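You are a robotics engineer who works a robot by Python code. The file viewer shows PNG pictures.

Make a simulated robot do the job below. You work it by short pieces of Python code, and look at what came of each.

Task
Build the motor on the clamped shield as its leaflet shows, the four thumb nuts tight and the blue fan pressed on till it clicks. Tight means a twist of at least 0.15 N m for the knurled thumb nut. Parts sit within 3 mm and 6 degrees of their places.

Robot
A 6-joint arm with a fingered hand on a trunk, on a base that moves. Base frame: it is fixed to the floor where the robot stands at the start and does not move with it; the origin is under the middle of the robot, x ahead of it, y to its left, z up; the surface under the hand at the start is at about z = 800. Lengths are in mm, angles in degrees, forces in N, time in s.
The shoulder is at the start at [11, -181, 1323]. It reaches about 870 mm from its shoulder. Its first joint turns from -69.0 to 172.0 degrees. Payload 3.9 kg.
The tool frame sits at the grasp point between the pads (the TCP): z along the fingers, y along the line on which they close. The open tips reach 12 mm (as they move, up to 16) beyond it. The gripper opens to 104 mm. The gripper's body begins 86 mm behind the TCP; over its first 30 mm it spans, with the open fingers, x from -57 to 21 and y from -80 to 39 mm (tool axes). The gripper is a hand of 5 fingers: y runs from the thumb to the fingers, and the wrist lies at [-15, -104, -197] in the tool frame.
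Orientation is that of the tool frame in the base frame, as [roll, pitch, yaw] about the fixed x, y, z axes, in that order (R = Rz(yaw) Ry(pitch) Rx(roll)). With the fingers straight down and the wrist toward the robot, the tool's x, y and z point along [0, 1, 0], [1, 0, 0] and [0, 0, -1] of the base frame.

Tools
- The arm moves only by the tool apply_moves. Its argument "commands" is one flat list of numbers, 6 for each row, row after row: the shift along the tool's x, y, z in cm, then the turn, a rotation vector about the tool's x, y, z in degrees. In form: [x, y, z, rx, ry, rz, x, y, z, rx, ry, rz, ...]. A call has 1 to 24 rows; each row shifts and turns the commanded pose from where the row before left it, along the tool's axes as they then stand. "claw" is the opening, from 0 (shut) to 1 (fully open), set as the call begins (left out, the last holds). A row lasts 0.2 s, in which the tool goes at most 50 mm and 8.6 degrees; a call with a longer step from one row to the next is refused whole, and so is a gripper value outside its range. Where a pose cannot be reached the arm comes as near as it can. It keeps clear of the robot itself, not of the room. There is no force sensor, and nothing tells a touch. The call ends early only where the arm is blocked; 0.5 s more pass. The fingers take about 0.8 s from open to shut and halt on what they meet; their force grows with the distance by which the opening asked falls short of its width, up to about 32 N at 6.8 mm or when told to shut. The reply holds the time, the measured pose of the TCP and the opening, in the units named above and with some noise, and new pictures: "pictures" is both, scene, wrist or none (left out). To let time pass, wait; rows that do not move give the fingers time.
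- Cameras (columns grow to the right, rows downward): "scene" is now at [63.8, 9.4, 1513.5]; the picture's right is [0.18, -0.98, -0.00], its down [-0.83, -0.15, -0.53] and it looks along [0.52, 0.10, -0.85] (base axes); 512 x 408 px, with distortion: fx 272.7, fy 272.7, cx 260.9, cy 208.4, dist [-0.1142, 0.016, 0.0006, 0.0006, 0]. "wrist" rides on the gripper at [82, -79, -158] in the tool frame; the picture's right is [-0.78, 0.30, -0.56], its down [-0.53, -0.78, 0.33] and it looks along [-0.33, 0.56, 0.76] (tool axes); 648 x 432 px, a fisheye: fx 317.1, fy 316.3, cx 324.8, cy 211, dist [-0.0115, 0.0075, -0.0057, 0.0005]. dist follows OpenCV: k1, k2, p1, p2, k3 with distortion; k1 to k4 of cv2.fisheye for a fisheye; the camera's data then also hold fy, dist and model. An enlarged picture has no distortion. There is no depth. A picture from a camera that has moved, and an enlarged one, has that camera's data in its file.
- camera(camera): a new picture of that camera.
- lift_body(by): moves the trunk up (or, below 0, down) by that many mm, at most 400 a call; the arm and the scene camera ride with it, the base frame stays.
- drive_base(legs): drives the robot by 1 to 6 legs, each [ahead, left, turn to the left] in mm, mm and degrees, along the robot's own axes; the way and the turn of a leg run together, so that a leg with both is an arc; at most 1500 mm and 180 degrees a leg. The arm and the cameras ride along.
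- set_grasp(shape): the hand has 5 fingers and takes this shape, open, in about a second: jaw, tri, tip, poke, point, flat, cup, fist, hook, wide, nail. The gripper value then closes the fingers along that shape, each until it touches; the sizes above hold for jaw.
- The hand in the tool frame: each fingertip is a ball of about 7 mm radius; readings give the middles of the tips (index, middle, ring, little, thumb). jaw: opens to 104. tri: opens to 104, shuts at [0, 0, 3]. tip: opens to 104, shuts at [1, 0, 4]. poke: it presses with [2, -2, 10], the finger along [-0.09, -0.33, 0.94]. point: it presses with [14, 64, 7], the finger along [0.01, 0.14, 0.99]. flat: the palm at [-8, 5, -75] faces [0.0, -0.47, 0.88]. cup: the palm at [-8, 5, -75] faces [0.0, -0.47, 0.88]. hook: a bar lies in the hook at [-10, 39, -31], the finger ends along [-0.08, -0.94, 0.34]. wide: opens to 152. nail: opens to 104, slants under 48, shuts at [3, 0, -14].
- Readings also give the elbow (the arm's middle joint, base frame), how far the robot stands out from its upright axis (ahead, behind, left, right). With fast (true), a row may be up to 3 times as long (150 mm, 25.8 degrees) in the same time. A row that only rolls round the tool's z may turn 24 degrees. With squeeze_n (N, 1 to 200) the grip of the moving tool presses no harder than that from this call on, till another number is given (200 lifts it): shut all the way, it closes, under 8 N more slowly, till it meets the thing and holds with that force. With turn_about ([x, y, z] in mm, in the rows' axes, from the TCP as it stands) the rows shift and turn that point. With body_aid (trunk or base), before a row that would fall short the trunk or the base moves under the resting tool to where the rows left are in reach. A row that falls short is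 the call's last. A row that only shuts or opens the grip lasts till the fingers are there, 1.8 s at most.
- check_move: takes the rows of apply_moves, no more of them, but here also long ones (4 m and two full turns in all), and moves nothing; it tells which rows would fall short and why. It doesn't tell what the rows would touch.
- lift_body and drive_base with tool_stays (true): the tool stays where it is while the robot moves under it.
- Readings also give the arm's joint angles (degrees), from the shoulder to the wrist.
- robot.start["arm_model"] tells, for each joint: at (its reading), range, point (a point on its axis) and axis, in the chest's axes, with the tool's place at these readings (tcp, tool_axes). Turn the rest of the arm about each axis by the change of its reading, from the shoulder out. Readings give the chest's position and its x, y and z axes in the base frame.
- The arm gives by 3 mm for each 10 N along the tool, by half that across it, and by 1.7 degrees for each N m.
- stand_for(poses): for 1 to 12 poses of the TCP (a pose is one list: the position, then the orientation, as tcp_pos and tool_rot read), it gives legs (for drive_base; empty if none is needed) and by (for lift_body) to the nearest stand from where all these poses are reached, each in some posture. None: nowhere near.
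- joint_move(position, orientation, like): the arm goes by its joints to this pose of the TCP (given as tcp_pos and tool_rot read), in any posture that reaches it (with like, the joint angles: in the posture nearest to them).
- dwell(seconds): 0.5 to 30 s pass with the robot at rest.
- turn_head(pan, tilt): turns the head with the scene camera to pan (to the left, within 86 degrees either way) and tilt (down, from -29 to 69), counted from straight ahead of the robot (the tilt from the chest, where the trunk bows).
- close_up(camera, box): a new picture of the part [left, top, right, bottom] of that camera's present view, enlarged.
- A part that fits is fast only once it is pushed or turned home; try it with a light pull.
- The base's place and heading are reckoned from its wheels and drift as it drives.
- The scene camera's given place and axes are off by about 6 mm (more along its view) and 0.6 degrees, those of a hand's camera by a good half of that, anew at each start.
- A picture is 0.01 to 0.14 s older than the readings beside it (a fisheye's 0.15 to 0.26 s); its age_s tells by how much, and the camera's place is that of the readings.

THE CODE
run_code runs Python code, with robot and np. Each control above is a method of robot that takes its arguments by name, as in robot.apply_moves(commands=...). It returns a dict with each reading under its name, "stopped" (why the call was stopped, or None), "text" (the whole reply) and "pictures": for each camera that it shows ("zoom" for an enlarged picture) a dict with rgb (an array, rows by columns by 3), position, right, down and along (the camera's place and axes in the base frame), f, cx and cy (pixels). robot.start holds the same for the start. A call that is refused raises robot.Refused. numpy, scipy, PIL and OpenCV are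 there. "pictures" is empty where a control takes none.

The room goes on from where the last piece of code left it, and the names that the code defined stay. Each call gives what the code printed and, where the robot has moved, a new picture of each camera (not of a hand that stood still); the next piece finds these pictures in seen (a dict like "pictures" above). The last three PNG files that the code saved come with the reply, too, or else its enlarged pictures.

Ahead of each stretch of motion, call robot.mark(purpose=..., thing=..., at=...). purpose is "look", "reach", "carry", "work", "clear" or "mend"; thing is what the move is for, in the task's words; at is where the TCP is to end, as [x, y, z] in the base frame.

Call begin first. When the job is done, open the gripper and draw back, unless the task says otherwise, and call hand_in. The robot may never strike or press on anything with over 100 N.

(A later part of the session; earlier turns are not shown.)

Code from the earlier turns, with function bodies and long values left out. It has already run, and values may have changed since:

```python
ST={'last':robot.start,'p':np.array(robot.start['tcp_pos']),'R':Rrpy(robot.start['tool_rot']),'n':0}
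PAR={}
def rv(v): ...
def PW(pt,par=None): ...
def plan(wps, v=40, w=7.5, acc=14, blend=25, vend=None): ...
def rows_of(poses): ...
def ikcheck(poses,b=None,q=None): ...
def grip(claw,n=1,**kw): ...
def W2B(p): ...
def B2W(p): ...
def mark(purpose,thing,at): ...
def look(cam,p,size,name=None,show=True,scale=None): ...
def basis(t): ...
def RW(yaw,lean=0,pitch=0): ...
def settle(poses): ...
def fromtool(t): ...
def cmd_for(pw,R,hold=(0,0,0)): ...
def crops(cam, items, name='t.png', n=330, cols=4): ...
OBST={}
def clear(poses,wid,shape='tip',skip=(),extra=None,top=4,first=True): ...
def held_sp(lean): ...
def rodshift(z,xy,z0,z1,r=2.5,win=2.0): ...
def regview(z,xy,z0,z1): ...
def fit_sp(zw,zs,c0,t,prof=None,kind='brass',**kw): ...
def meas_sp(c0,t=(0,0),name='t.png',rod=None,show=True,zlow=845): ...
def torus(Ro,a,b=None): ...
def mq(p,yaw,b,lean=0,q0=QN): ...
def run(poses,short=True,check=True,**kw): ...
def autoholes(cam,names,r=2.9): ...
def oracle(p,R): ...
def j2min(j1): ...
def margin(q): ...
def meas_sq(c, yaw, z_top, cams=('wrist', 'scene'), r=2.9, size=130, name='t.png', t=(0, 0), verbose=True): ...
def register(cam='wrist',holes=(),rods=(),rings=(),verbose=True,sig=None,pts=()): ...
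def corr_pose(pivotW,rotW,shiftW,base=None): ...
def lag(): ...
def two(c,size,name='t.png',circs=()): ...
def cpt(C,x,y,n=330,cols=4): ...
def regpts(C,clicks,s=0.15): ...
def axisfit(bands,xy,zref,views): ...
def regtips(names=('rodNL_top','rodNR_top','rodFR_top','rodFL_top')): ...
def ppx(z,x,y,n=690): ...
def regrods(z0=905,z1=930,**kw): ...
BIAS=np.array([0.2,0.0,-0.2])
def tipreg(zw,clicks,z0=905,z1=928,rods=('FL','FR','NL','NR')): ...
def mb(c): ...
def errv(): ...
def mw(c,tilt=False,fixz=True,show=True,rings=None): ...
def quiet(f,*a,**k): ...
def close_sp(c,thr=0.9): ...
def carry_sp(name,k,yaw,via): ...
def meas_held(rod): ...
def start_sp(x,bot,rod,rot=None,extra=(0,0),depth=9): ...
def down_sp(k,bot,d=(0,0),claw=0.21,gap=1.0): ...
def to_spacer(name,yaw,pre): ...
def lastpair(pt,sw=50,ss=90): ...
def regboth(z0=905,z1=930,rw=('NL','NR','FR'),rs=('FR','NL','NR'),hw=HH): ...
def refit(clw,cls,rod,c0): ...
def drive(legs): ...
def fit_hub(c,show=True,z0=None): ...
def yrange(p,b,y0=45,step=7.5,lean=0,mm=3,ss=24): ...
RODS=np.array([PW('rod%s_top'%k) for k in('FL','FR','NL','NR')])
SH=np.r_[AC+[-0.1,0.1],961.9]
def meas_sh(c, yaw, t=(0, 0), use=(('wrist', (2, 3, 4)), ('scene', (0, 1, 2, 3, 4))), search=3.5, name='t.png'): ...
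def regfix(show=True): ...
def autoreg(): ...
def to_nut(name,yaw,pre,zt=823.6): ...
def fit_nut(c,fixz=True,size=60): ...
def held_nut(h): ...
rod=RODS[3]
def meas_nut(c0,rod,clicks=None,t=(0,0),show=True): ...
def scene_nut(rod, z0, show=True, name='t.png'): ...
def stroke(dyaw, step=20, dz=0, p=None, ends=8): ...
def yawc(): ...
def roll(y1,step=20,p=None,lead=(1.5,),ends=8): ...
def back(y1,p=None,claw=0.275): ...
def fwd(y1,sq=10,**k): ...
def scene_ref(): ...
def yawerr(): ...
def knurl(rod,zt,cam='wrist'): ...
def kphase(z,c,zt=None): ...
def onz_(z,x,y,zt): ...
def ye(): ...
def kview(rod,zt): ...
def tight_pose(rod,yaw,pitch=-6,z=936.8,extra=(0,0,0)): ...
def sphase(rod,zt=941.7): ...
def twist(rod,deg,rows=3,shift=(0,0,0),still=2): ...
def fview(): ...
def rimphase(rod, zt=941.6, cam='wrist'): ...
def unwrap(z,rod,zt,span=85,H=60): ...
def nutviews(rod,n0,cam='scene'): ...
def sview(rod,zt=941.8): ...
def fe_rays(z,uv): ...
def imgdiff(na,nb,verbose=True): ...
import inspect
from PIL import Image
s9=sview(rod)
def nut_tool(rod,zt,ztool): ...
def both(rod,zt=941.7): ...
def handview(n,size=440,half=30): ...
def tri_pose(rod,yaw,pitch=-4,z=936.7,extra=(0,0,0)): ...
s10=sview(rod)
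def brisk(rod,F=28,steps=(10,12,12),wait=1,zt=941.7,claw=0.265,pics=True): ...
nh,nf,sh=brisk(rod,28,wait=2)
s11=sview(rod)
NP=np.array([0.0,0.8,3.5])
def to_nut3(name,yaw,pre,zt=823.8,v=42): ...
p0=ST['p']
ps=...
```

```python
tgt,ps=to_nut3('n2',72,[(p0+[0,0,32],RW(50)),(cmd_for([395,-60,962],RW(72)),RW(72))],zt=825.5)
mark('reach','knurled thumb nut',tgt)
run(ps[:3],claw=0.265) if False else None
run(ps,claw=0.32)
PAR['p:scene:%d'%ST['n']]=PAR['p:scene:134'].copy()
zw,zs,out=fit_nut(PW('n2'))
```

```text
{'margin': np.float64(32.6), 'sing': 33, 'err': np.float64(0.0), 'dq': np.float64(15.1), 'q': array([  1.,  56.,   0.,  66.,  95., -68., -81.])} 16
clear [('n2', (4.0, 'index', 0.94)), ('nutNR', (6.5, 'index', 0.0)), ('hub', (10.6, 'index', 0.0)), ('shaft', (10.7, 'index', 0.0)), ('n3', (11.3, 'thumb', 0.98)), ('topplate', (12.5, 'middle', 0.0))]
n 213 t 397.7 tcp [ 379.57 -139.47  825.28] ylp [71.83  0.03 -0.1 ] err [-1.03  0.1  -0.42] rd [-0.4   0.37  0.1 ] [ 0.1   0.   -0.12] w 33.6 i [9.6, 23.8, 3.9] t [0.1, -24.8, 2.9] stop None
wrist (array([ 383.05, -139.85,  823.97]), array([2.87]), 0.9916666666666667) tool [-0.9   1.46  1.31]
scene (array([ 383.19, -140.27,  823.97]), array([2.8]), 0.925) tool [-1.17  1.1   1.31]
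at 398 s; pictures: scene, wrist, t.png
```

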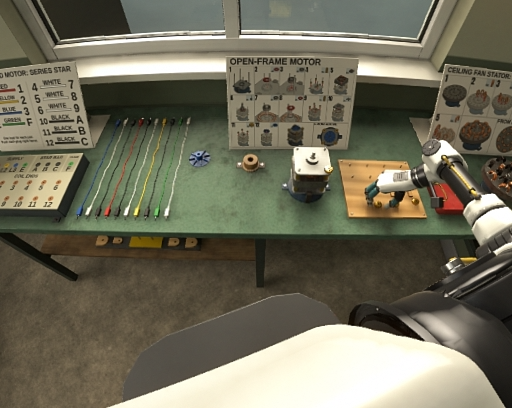

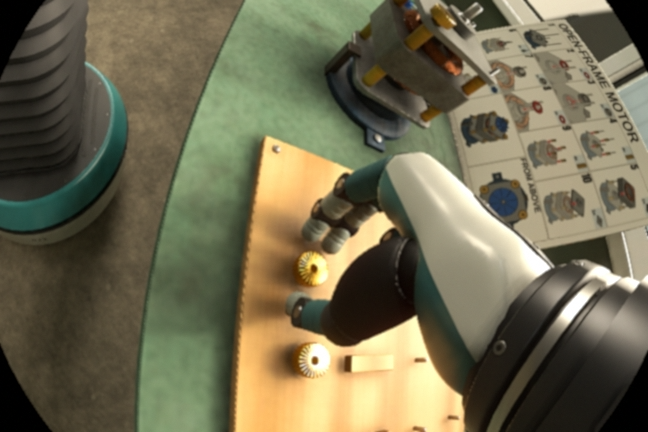

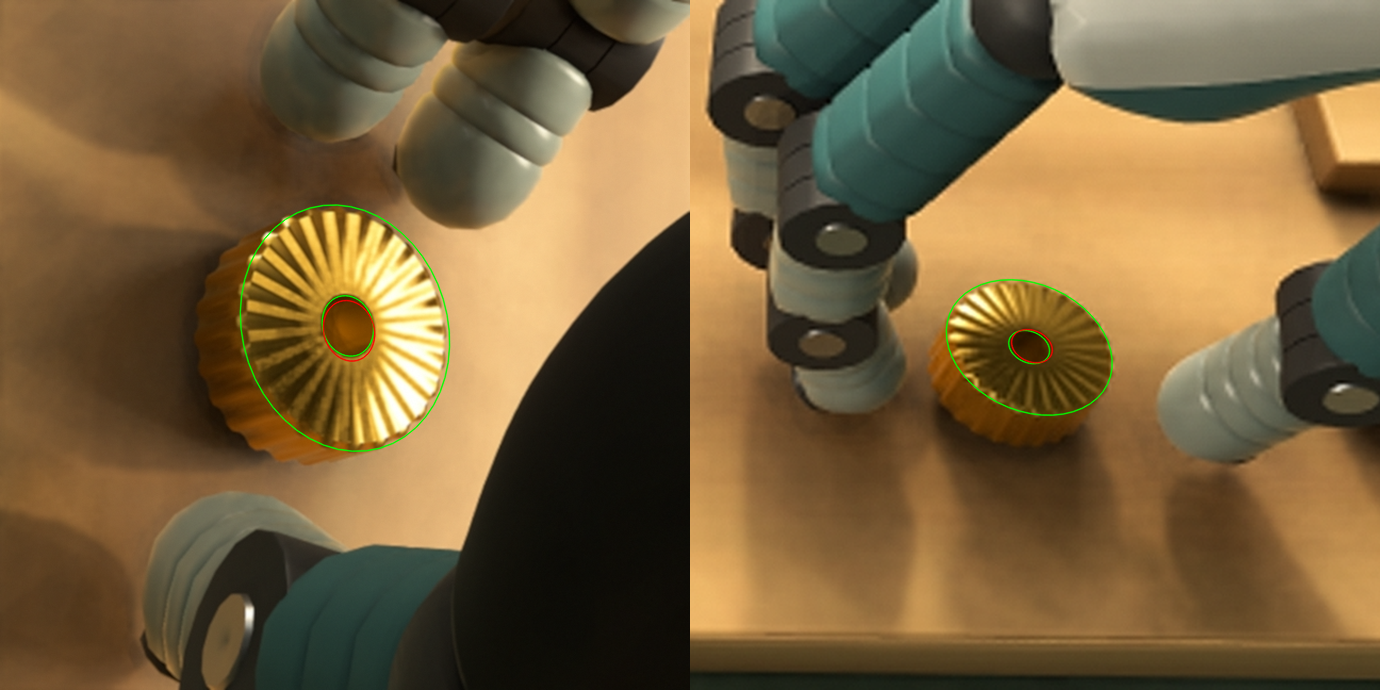

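```python
p=ST['p']+ST['R']@np.array([-0.8,0.3,2.2])
run([(p,ST['R'])],claw=0.32)
grip(0,n=1,squeeze_n=8)
print(ST['last']['fingertips'])
PAR['p:scene:%d'%ST['n']]=PAR['p:scene:134'].copy()
zw,zs,out=fit_nut(PW('n2'))
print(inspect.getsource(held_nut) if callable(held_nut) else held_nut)
```

```text
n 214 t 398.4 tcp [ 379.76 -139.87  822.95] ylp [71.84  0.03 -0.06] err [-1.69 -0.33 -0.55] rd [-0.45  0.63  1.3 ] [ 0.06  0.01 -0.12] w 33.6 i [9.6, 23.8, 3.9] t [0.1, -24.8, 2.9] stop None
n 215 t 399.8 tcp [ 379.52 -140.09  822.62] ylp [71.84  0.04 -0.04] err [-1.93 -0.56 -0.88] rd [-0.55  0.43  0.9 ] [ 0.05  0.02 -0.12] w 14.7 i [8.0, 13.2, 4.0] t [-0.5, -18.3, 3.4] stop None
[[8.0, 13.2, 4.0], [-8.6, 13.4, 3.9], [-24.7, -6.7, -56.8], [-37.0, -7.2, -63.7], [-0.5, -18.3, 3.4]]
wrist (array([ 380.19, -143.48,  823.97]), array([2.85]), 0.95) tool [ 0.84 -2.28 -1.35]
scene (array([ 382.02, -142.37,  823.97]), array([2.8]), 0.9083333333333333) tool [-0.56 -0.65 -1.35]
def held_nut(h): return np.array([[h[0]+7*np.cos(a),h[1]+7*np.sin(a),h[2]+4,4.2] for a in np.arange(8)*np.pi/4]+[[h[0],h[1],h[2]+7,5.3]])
at 400 s; pictures: scene, wrist, t.png
```

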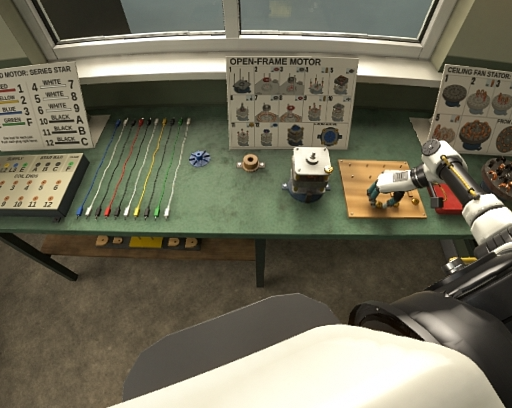

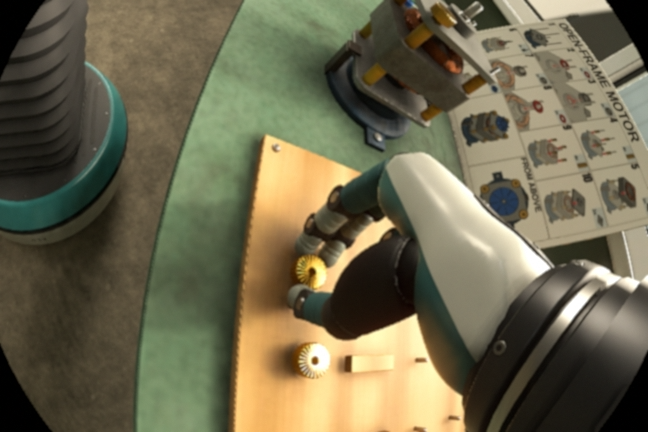

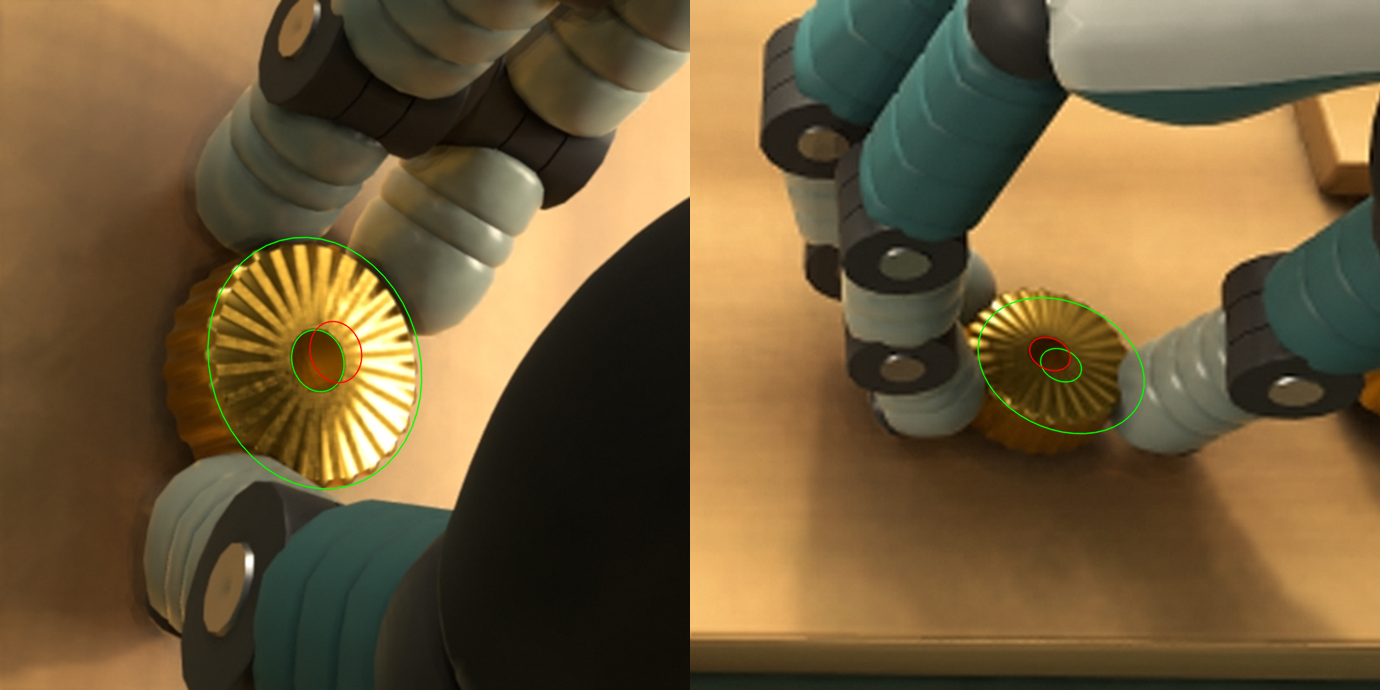

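```python
x,bot=meas_nut(np.array([381.5,-142.5,824]),PW('n2')-[0,0,12])
ax=basis(x[3:5])[:,2]; print('axis in tool',(ST['Rm'].T@(W2B(x[:3]+ax)-W2B(x[:3]))).round(3))
```

```text
wrist (array([ 380.17, -143.51,  824.  ]), array([2.87]), 0.925)
   scene (array([ 382.01, -142.36,  824.  ]), array([2.8]), 0.8583333333333333)
hole [ 381.96 -142.93  822.59] [0.82, 0.82] fit [ 381.96 -142.91  822.59   -2.26   -5.61] [75, 113] 0.46 tool [-0.68 -1.2   0.03] foot-rod [-0.05 -3.1  -1.61]
axis in tool [ 0.11  0.01 -0.99]
at 400 s; pictures: t.png
```

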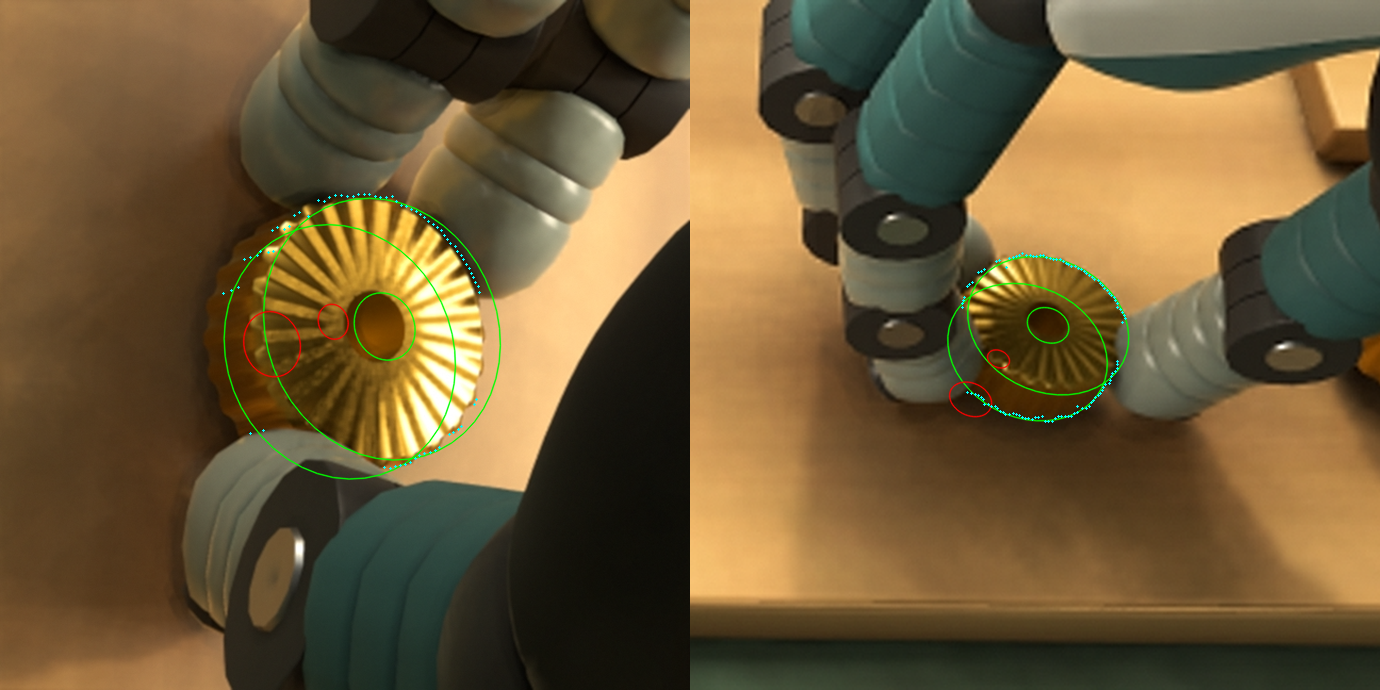

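```python
rod=RODS[0]; del OBST['n2']
H3=np.array([-0.5,-1.0,-1.0])
def to_rod(rod,yaw,pre,hover=6,h=H3):
    R=RW(yaw); tgt=cmd_for(np.r_[rod[:2],rod[2]+hover+12.3],R,h)
    ps=settle(plan(pre+[(tgt+[0,0,34],R),(tgt,R)],v=44,acc=12,vend=6,blend=[25]+[45]*(len(pre)-1)+[24,0]))
    print(ikcheck(ps),len(ps)); clear(ps,18,'tri',first=False,skip=('board',),extra=held_nut(h),top=6); return tgt,ps
p0=ST['p']
tgt,ps=to_rod(rod,102,[(p0+[0,0,50],RW(74)),(cmd_for([440,-35,990],RW(88)),RW(88))])
for p,R in ps: print(B2W(p+BIAS).round(0),end=' ')
```

```text
{'margin': np.float64(7.5), 'sing': 46, 'err': np.float64(0.0), 'dq': np.float64(8.2), 'q': array([  47.,   24.,    0.,   56.,   55., -104.,  -83.])} 16
clear [('rodFL', (6.0, 'held', 0.99)), ('topplate', (16.3, 'held', 0.97)), ('shaft', (19.7, 'index', 0.74)), ('n3', (23.8, 'thumb', 0.0)), ('hub', (26.2, 'thumb', 0.99)), ('rodFR', (44.0, 'thumb', 0.75))]
[ 384. -141.  835.] [ 384. -140.  859.] [ 391. -127.  888.] [ 406. -100.  919.] [420. -72. 949.] [435. -43. 976.] [450.  -8. 989.] [465.  31. 990.] [477.  64. 991.] [488.  92. 991.] [495. 111. 987.] [497. 116. 975.] [497. 116. 963.] [497. 116. 958.] [497. 116. 957.] [497. 116. 957.]
at 400 s; pictures: none, as the robot has not moved
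```

```python
mark('carry','knurled thumb nut',tgt)
run(ps,claw=0,squeeze_n=8)
print(ST['last']['fingertips'])
PAR['p:scene:%d'%ST['n']]=PAR['p:scene:134'].copy()
x,bot=meas_nut(fromtool(H3),rod)
ax=basis(x[3:5])[:,2]; print('axis in tool',(ST['Rm'].T@(W2B(x[:3]+ax)-W2B(x[:3]))).round(3))
```

```text
n 216 t 403.3 tcp [493.81 116.5  956.4 ] ylp [101.53  -0.04  -0.09] err [-0.9  -1.05 -0.7 ] rd [-0.31  0.56 -0.5 ] [ 0.1  -0.02 -0.43] w 16.0 i [8.9, 12.7, 4.1] t [0.4, -17.1, 1.5] stop None
[[8.9, 12.7, 4.1], [-9.3, 13.8, 4.1], [-26.0, -5.5, -64.5], [-37.0, -5.7, -69.5], [0.4, -17.1, 1.5]]
   wrist (array([495.63, 114.25, 957.4 ]), array([2.87]), 0.95)
   scene (array([495.49, 115.02, 957.4 ]), array([2.66]), 1.0)
hole [496.05 114.8  956.67] [0.17, 0.17] fit [496.02 114.8  956.65  -3.05  -1.54] [115, 84] 0.33 tool [-0.19 -0.34 -0.27] foot-rod [-1.24 -1.13  4.77]
axis in tool [ 0.01  0.06 -1.  ]
at 403 s; pictures: scene, wrist, t.png
```

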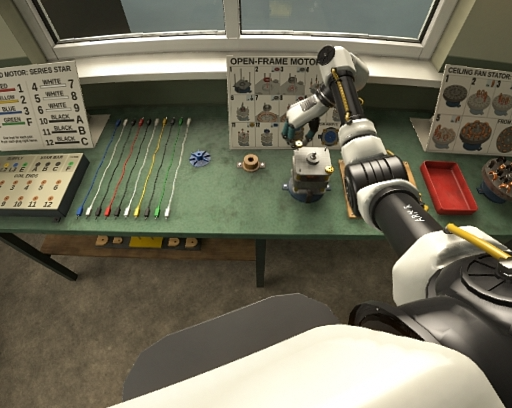

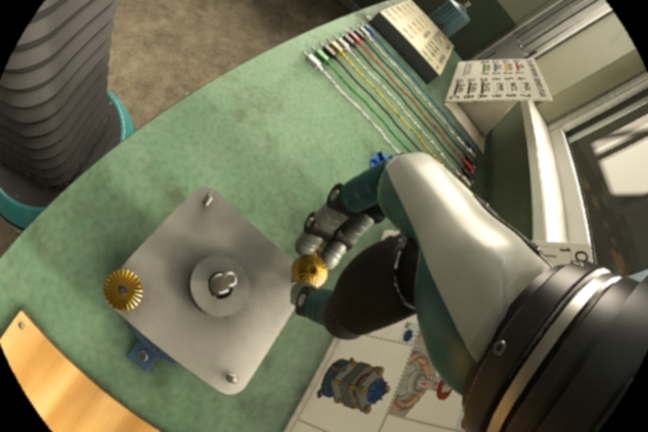

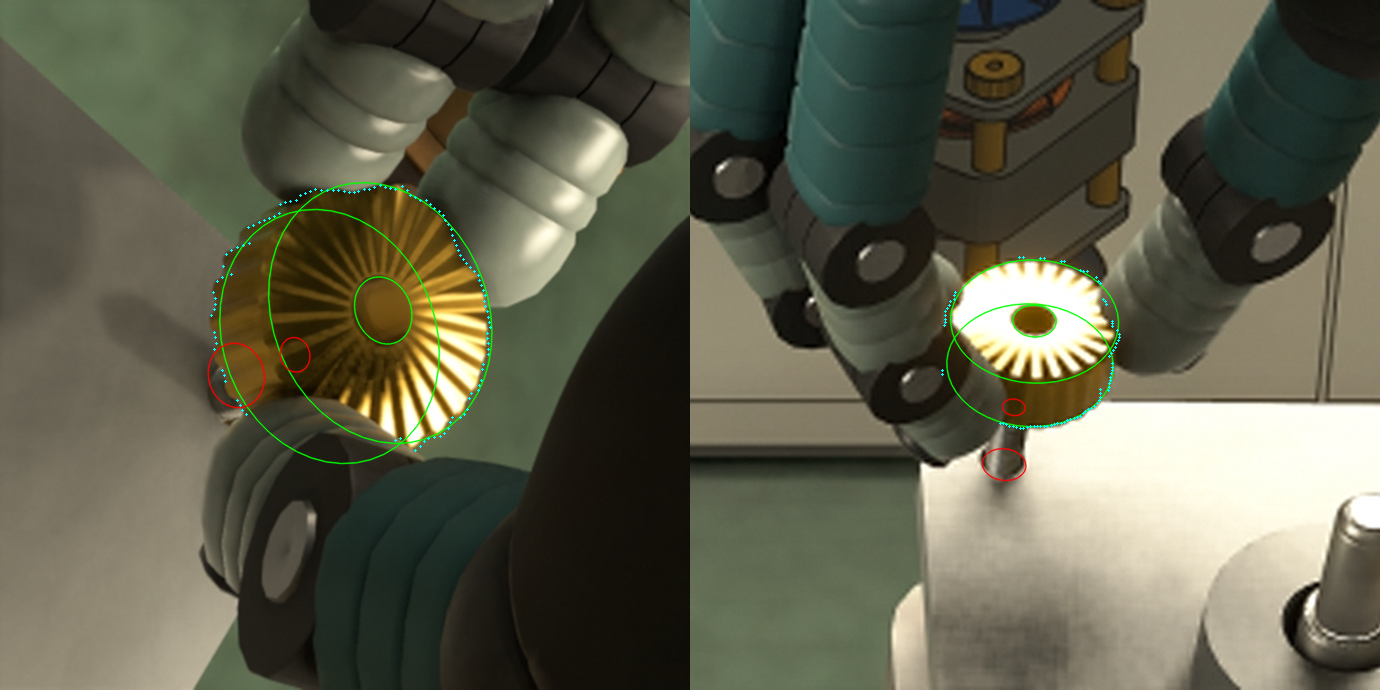

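```python
C=crops('wrist',[(RODS[1],7),(RODS[2],7),(SH,9),(np.r_[RODS[3][:2],941.7],9),(rod-[0,0,10.6],9),('screwR',10),('fan',20)],'c.png')
C2=crops('scene',[(RODS[1],7),(RODS[2],7),(SH,9),(rod-[0,0,10.6],9)],'c2.png')
```

```text
at 403 s; pictures: c.png, c2.png
```

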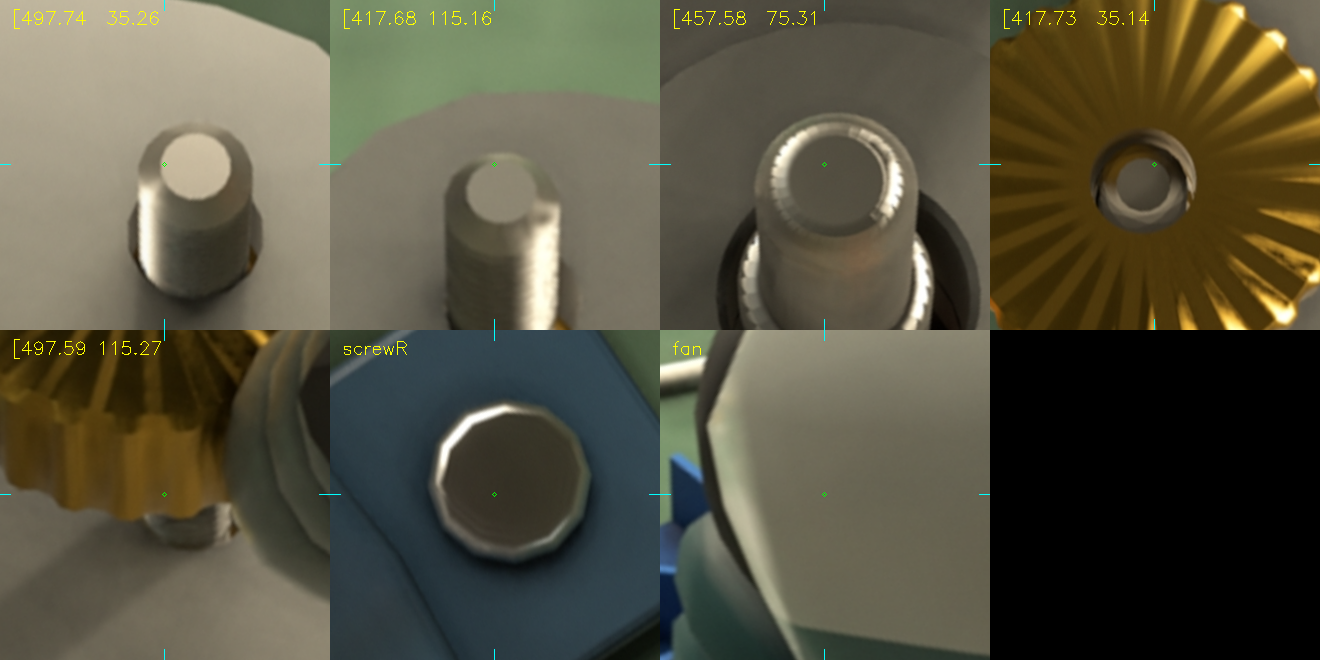

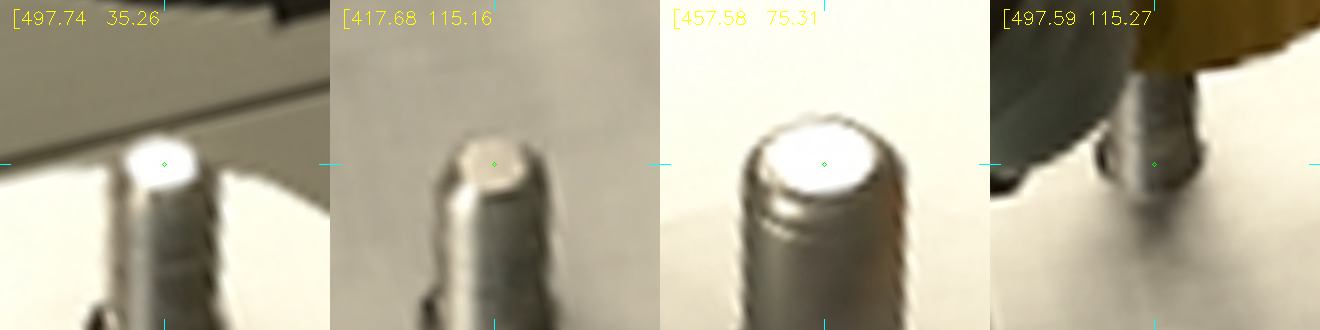

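```python
register('wrist',pts=regpts(C,[(196,166),(501,192),(837,175),(1144,180),(511,481)]))
register('scene',pts=regpts(C2,[(162,162),(492,164),(822,159)]))
x,bot=meas_nut(fromtool(H3),rod)
ax=basis(x[3:5])[:,2]; print('axis',ax)
```

```text
reg wrist [-0.47  1.13  0.29  0.1  -0.04  0.12] res [ 0.94 -0.86  0.43 -0.61 -1.21  1.4  -0.43  0.06  0.12  0.12]
reg scene [-0.02 -0.14 -0.04 -0.01  0.01 -0.01] res [-0.17 -0.17  0.31 -0.67 -0.06  1.22]
   wrist (array([495.29, 115.55, 957.4 ]), array([2.88]), 0.9583333333333334)
   scene (array([495.32, 114.94, 957.4 ]), array([2.68]), 1.0)
hole [494.95 115.11 957.95] [0.16, 0.16] fit [494.92 115.1  957.93  -3.44  -4.67] [124, 115] 0.34 tool [ 0.82  0.18 -1.54] foot-rod [-1.67 -0.91  6.09]
axis [-0.08  0.06  0.99]
at 403 s; pictures: t.png
```

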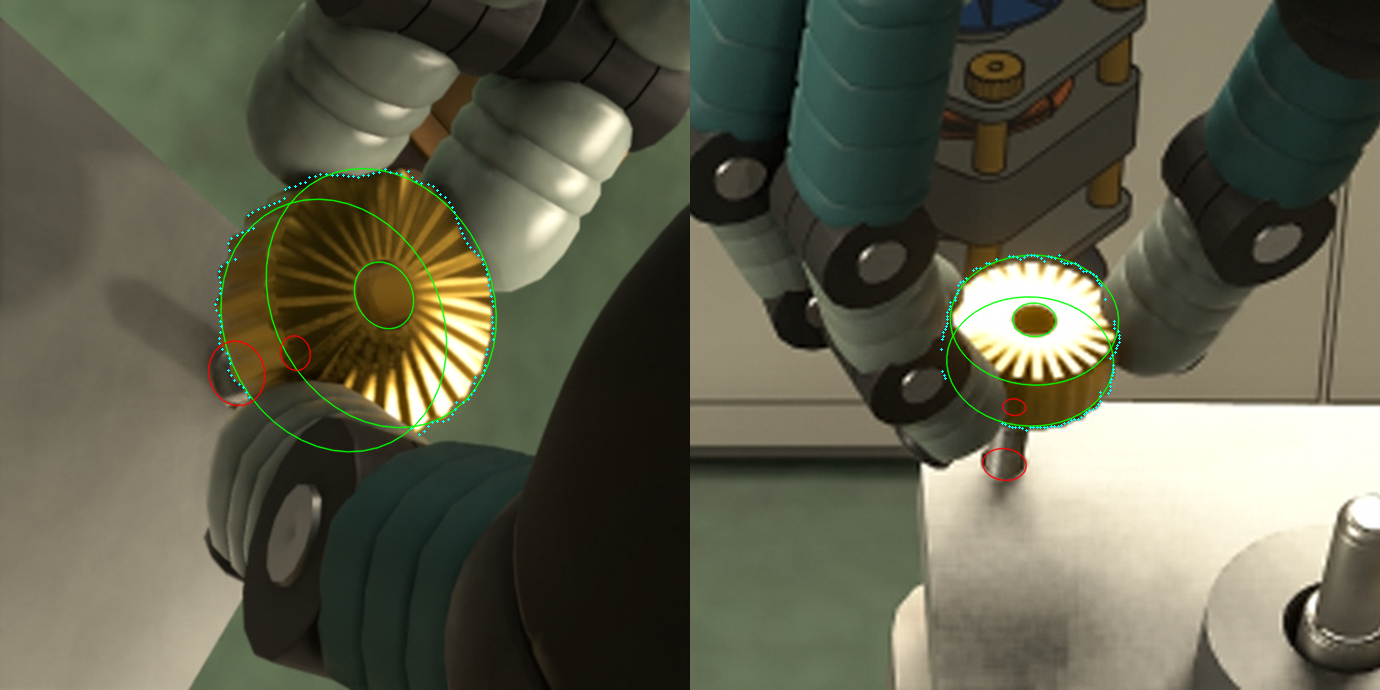

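```python
p,R=corr_pose(bot,[2.7,3.5,0],[1.75,0.85,-4.3])
run(settle(plan([(p,R)],v=6,w=3,acc=4)),claw=0,squeeze_n=8)
PAR['p:scene:%d'%ST['n']]=PAR['p:scene:216'].copy()
C=crops('wrist',[(RODS[1],7),(RODS[2],7),(SH,9),(np.r_[RODS[3][:2],941.7],9),('screwR',10)],'c.png')
C2=crops('scene',[(RODS[1],7),(RODS[2],7),(SH,9),(rod-[0,0,10.6],9)],'c2.png')
```

```text
n 217 t 405.2 tcp [495.78 117.24 953.29] ylp [102.08   2.67  -3.27] err [-1.33 -0.64  0.47] rd [-2.02 -1.59 -0.21] [-0.06 -0.21  0.04] w 15.6 i [7.7, 11.7, 3.7] t [0.1, -16.6, 3.4] stop None
at 405 s; pictures: scene, wrist, c.png, c2.png
```

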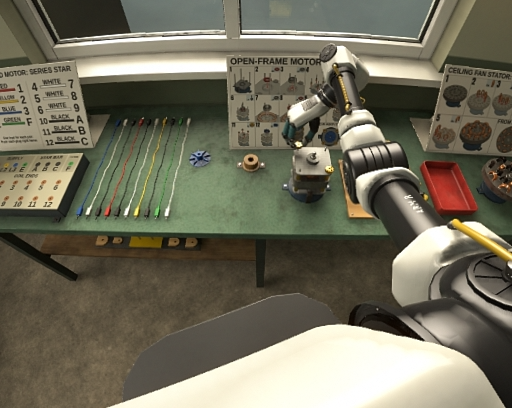

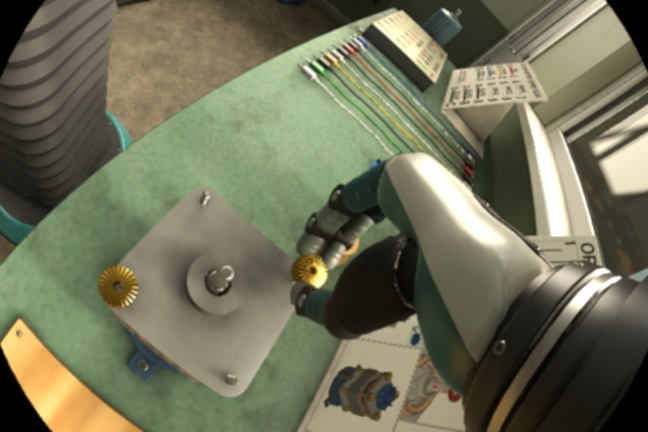

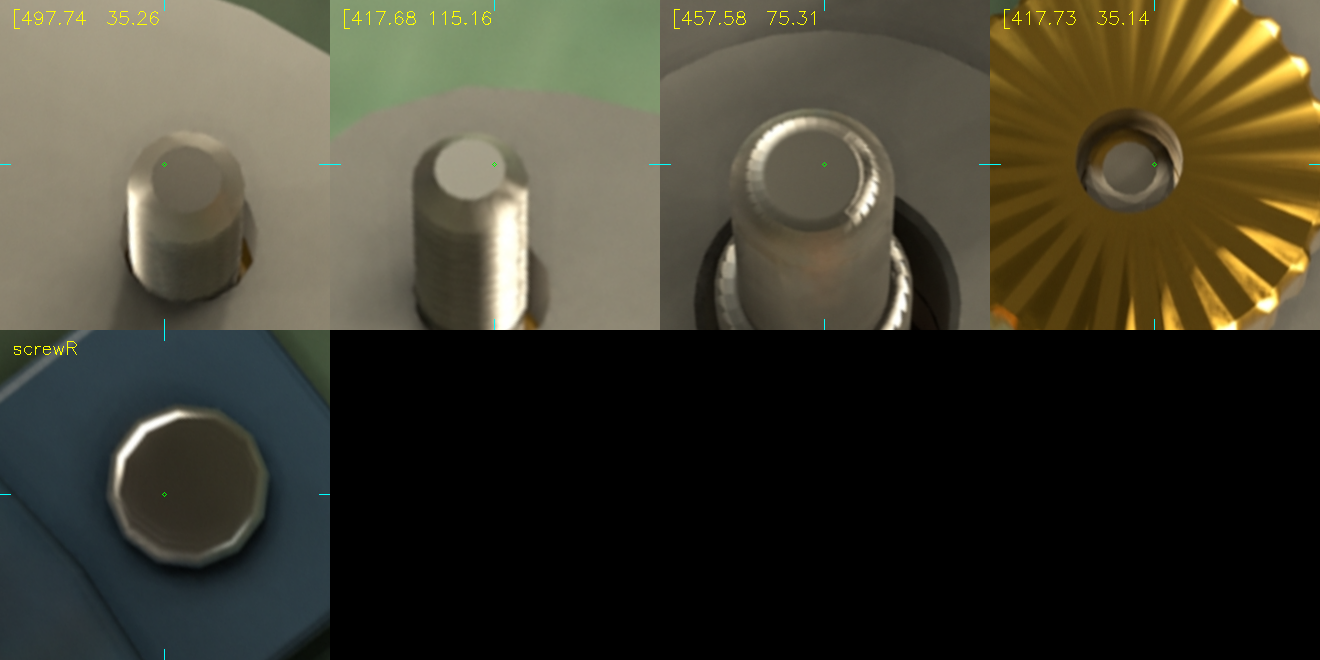

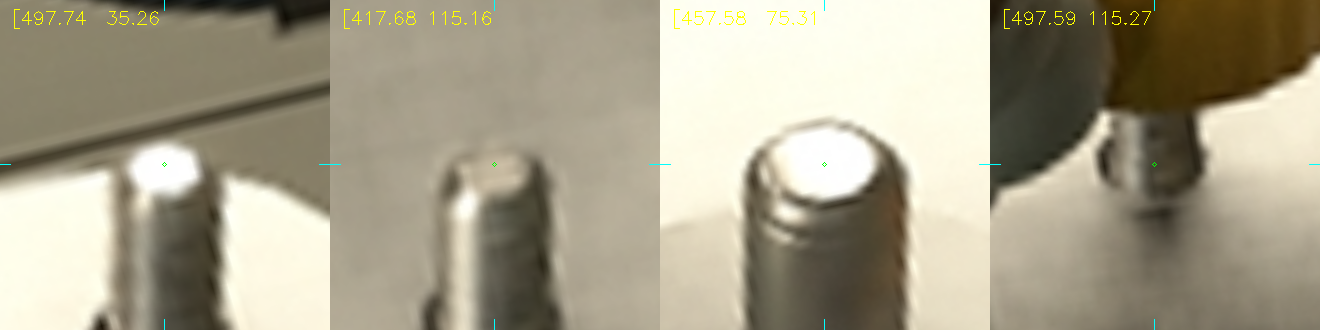

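```python
register('wrist',pts=regpts(C,[(186,179),(469,169),(812,172),(1129,160),(188,486)]))
register('scene',pts=regpts(C2,[(164,169),(493,172),(824,164)]))
x,bot=meas_nut(fromtool([0,0,-1.2]),rod)
ax=basis(x[3:5])[:,2]; print('axis',ax)
```

```text
reg wrist [ 0.77  1.13 -1.38  0.1   0.08 -0.01] res [ 0.4  -0.62  0.39 -0.17 -0.73  1.75  0.1   0.01 -0.18 -0.13]
reg scene [ 0.04 -0.15 -0.02 -0.01  0.   -0.01] res [ 0.02 -0.1   0.4  -0.96 -0.32  1.31]
   wrist (array([498.07, 114.88, 954.48]), array([2.8]), 1.0)
   scene (array([495.6 , 115.74, 954.48]), array([2.54]), 1.0)
hole [498.26 115.61 952.51] [0.55, 0.55] fit [498.27 115.6  952.51   0.48   0.49] [122, 85] 0.36 tool [-0.47 -0.38  0.74] foot-rod [0.58 0.43 0.6 ]
axis [ 0.01 -0.01  1.  ]
at 405 s; pictures: t.png
```

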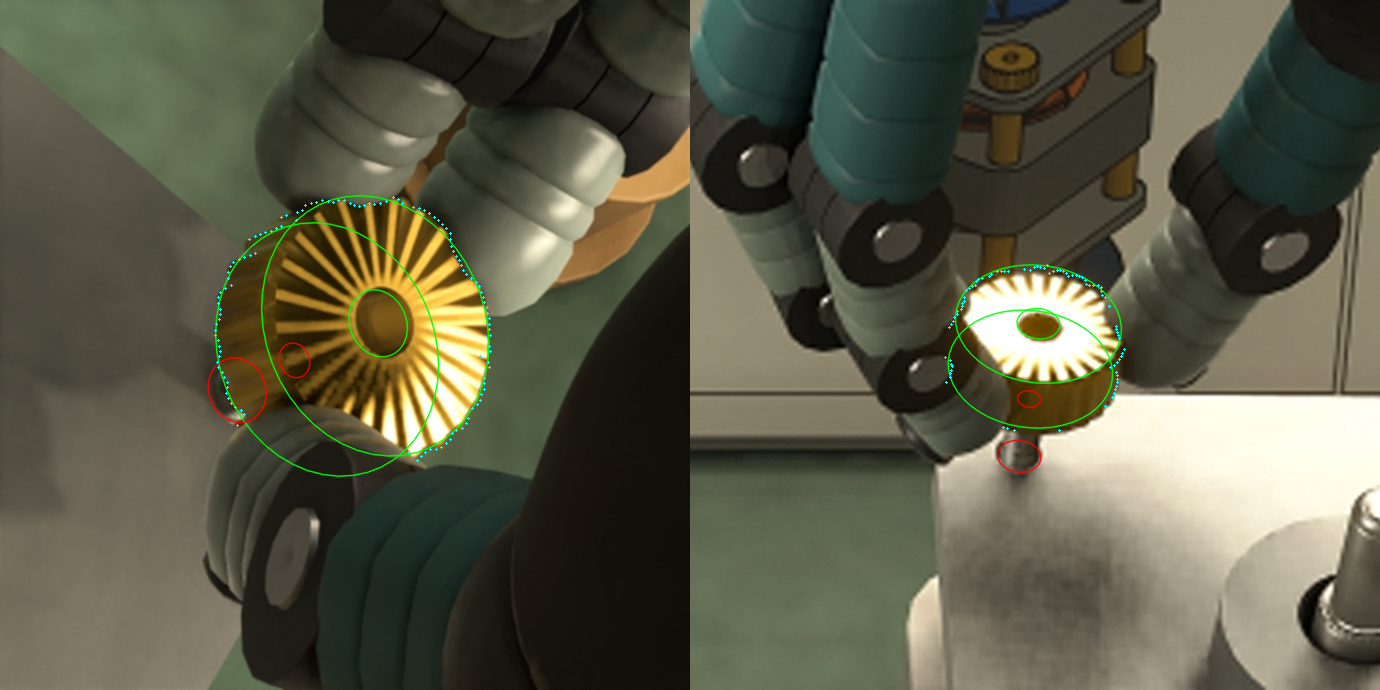

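```python
p1=ST['p']+[-0.4,-0.3,-1.0]; p2=ST['p']+[-0.4,-0.3,-8.2]
run(settle(plan([(p1,ST['R']),(p2,ST['R'])],v=3,acc=1.5,blend=0)),claw=0,squeeze_n=8)
print(ST['last']['fingertips'])
scene_nut(rod,945)
```

```text
n 218 t 406.4 tcp [495.7  117.32 944.62] ylp [102.     2.72  -3.26] err [-1.02 -0.26  0.  ] rd [-0.72 -0.59 -0.01] [-0.07 -0.17 -0.04] w 15.8 i [7.7, 11.7, 3.7] t [-0.1, -16.7, 2.2] stop None
[[7.7, 11.7, 3.7], [-9.3, 13.8, 4.1], [-26.0, -5.5, -64.5], [-37.0, -5.7, -69.5], [-0.1, -16.7, 2.2]]
nut top z 945.12 side 0.14 r 2.68 q 1.00
at 406 s; pictures: scene, wrist, t.png
```

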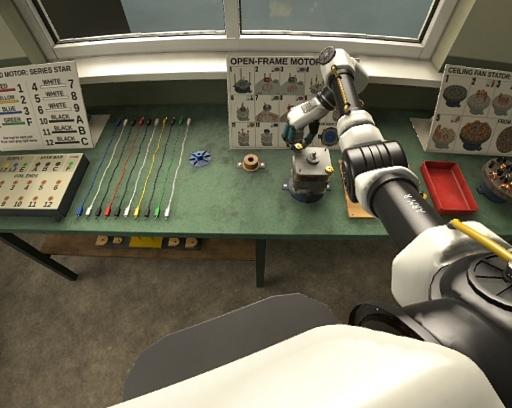

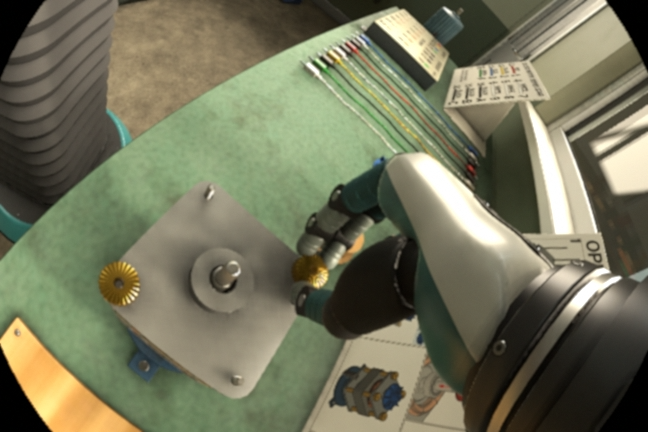

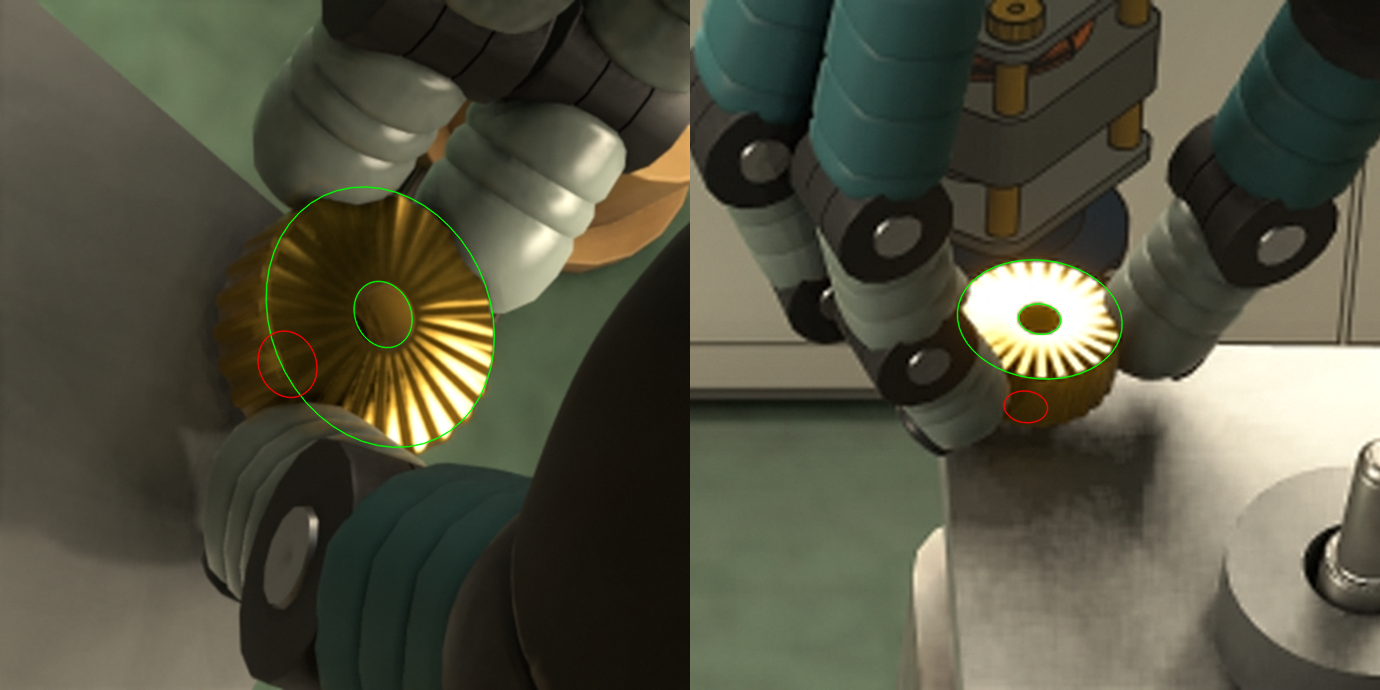

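```python
NS=np.array([-0.3,0.3,3.3])
def spin_pose(rod,yaw,ztcp,extra=(0,0,0)):
    R=RW(yaw); return cmd_for(np.r_[rod[:2],ztcp-3.3],R,NS*[0,0,1])+np.asarray(extra,float),R
p,R=spin_pose(rod,106,942.8); print(p,ST['p'])
sv=(ST['p'],ST['R']); ST['p'],ST['R']=p,R
st=roll(-110); print(len(st),ikcheck(st)); clear(st,28,'tri',skip=('rodFL',),top=5)
rows=rows_of(st[:24]); ST['p'],ST['R']=sv
for y in (106,60,0,-60,-110): print(y, ikcheck([spin_pose(rod,y,942.8)]))
```

```text
[495.41 116.67 943.  ] [496.72 117.59 944.61]
13 {'margin': np.float64(6.4), 'sing': 35, 'err': np.float64(0.0), 'dq': np.float64(22.6), 'q': array([  57.,    1.,    0.,   28.,  -28., -109.,  127.])}
clear [('hub', (2.5, 'middle', 0.92)), ('topplate', (2.8, 'index', 0.92)), ('shaft', (4.6, 'middle', 0.92)), ('stack', (34.9, 'index', 0.92)), ('rodFR', (35.0, 'middle', 0.77))]
106 {'margin': np.float64(11.4), 'sing': 40, 'err': np.float64(0.0), 'dq': np.float64(3.9), 'q': array([  50.,   23.,    0.,   48.,   52., -104.,  -91.])}
60 {'margin': np.float64(32.2), 'sing': 89, 'err': np.float64(0.0), 'dq': np.float64(48.9), 'q': array([ 28.,  26.,   0.,  83.,  48., -83., -38.])}
0 {'margin': np.float64(20.6), 'sing': 102, 'err': np.float64(0.0), 'dq': np.float64(107.9), 'q': array([ 22.,  12.,   0.,  92.,  -2., -79.,  21.])}
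-60 {'margin': np.float64(13.2), 'sing': 99, 'err': np.float64(0.0), 'dq': np.float64(162.9), 'q': array([ 35.,   1.,   0.,  68., -36., -95.,  76.])}
-110 {'margin': np.float64(-60.5), 'sing': 35, 'err': np.float64(0.0), 'dq': np.float64(145.7), 'q': array([  57.,    1.,    0.,   28.,  -28., -109., -233.])}
at 406 s; pictures: none, as the robot has not moved
```

```python
mark('work','knurled thumb nut',p)
p=p+[0.7,0.4,0]
run(plan([(p,R)],v=10,w=4),claw=0.24)
grip(0,n=1,squeeze_n=10); print(ST['last']['fingertips'])
fwd(-104,sq=10,p=p+[0,0,-0.7])
print(ST['last']['fingertips'])
scene_nut(rod,944.6)
```

```text
n 219 t 407.4 tcp [495.55 117.88 942.43] ylp [105.83   0.03  -0.19] err [-0.55  0.81 -0.57] rd [-0.91 -0.17 -0.6 ] [ 0.17  0.08 -0.12] w 24.3 i [7.7, 18.8, 3.8] t [-0.8, -21.1, 2.2] stop None
n 220 t 408.6 tcp [495.31 118.25 942.12] ylp [105.83   0.07  -0.23] err [-0.8   1.18 -0.88] rd [-1.21  0.23 -0.9 ] [ 0.2   0.13 -0.12] w 15.0 i [8.3, 10.7, 4.5] t [-0.5, -17.0, 3.6] stop None
[[8.3, 10.7, 4.5], [-8.7, 13.1, 4.1], [-24.9, -7.4, -57.1], [-36.3, -8.6, -64.0], [-0.5, -17.0, 3.6]]
n 221 t 411.7 tcp [495.85 116.33 942.66] ylp [-104.29    0.26    0.13] err [-0.26 -0.74  0.36] rd [ 0.79 -0.67  0.8 ] [ 0.07 -0.29 -0.29] w 14.4 i [9.8, 11.6, 4.7] t [1.7, -16.9, 3.3] stop None
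[[9.8, 11.6, 4.7], [-7.4, 13.7, 3.8], [-26.1, -4.4, -65.5], [-37.7, -5.7, -69.1], [1.7, -16.9, 3.3]]
nut top z 944.00 side -2.24 r 2.97 q 0.43
at 412 s; pictures: scene, wrist, t.png
```

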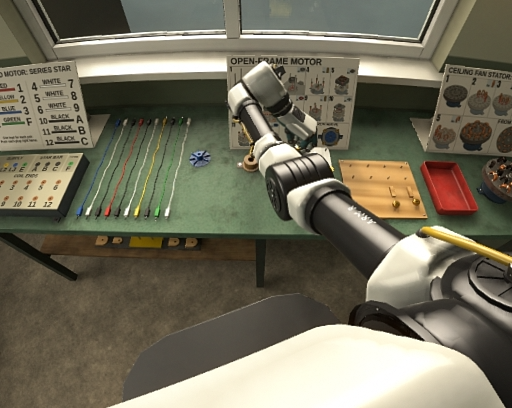

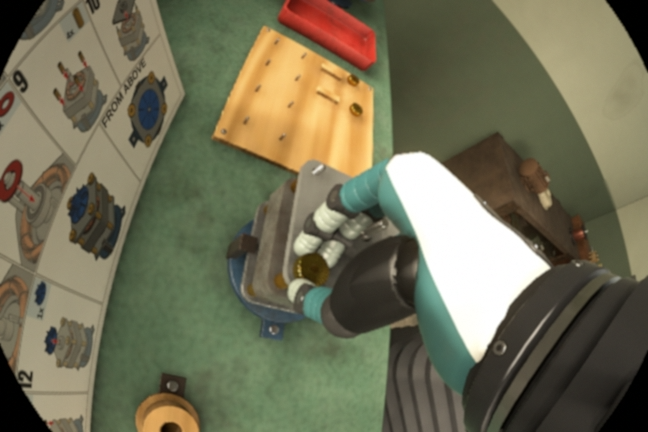

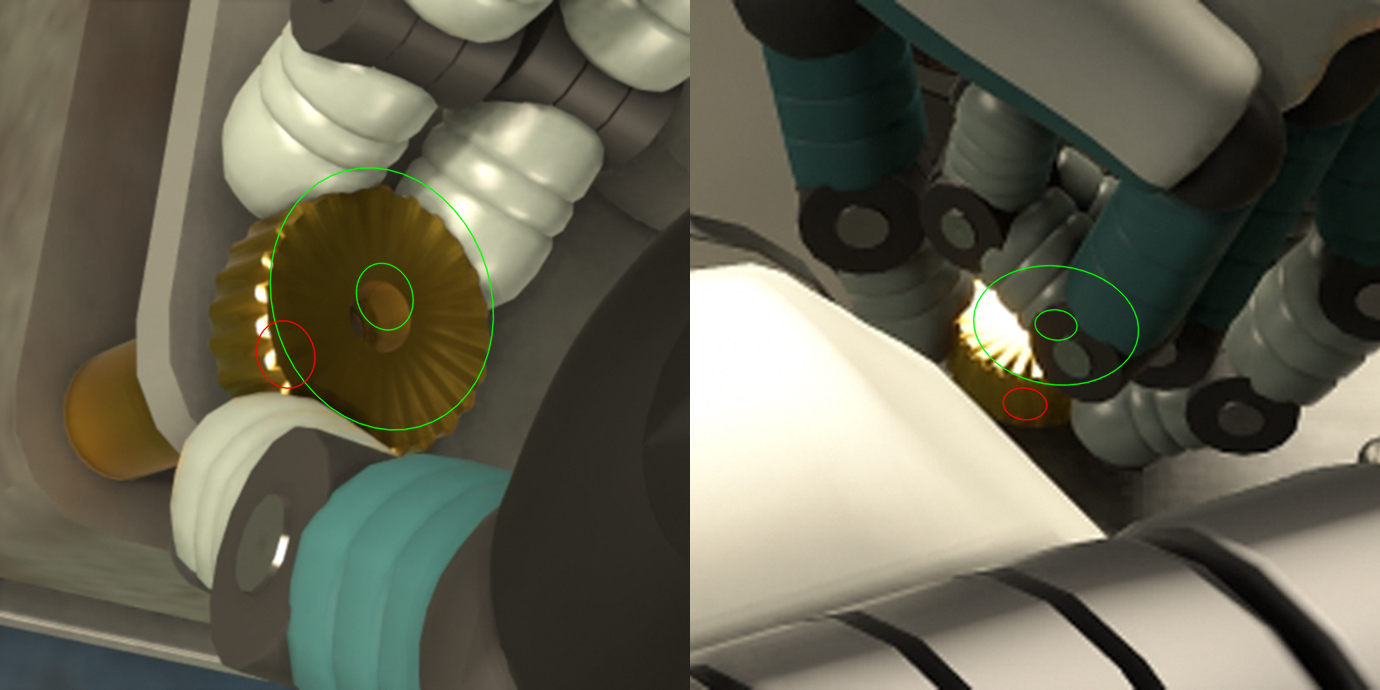

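```python
pc=ST['p'].copy()
back(106,p=pc,claw=0.26)
zt=scene_nut(rod,944.6)
```

```text
n 222 t 414.9 tcp [494.92 115.62 942.39] ylp [106.15  -0.16  -0.18] err [-1.19 -1.45  0.09] rd [-2.61 -1.47 -0.6 ] [ 0.22 -0.1   0.15] w 28.0 i [9.2, 21.3, 4.4] t [0.3, -21.7, 3.0] stop None
nut top z 944.59 side 0.02 r 2.67 q 0.99
at 415 s; pictures: scene, wrist, t.png
```

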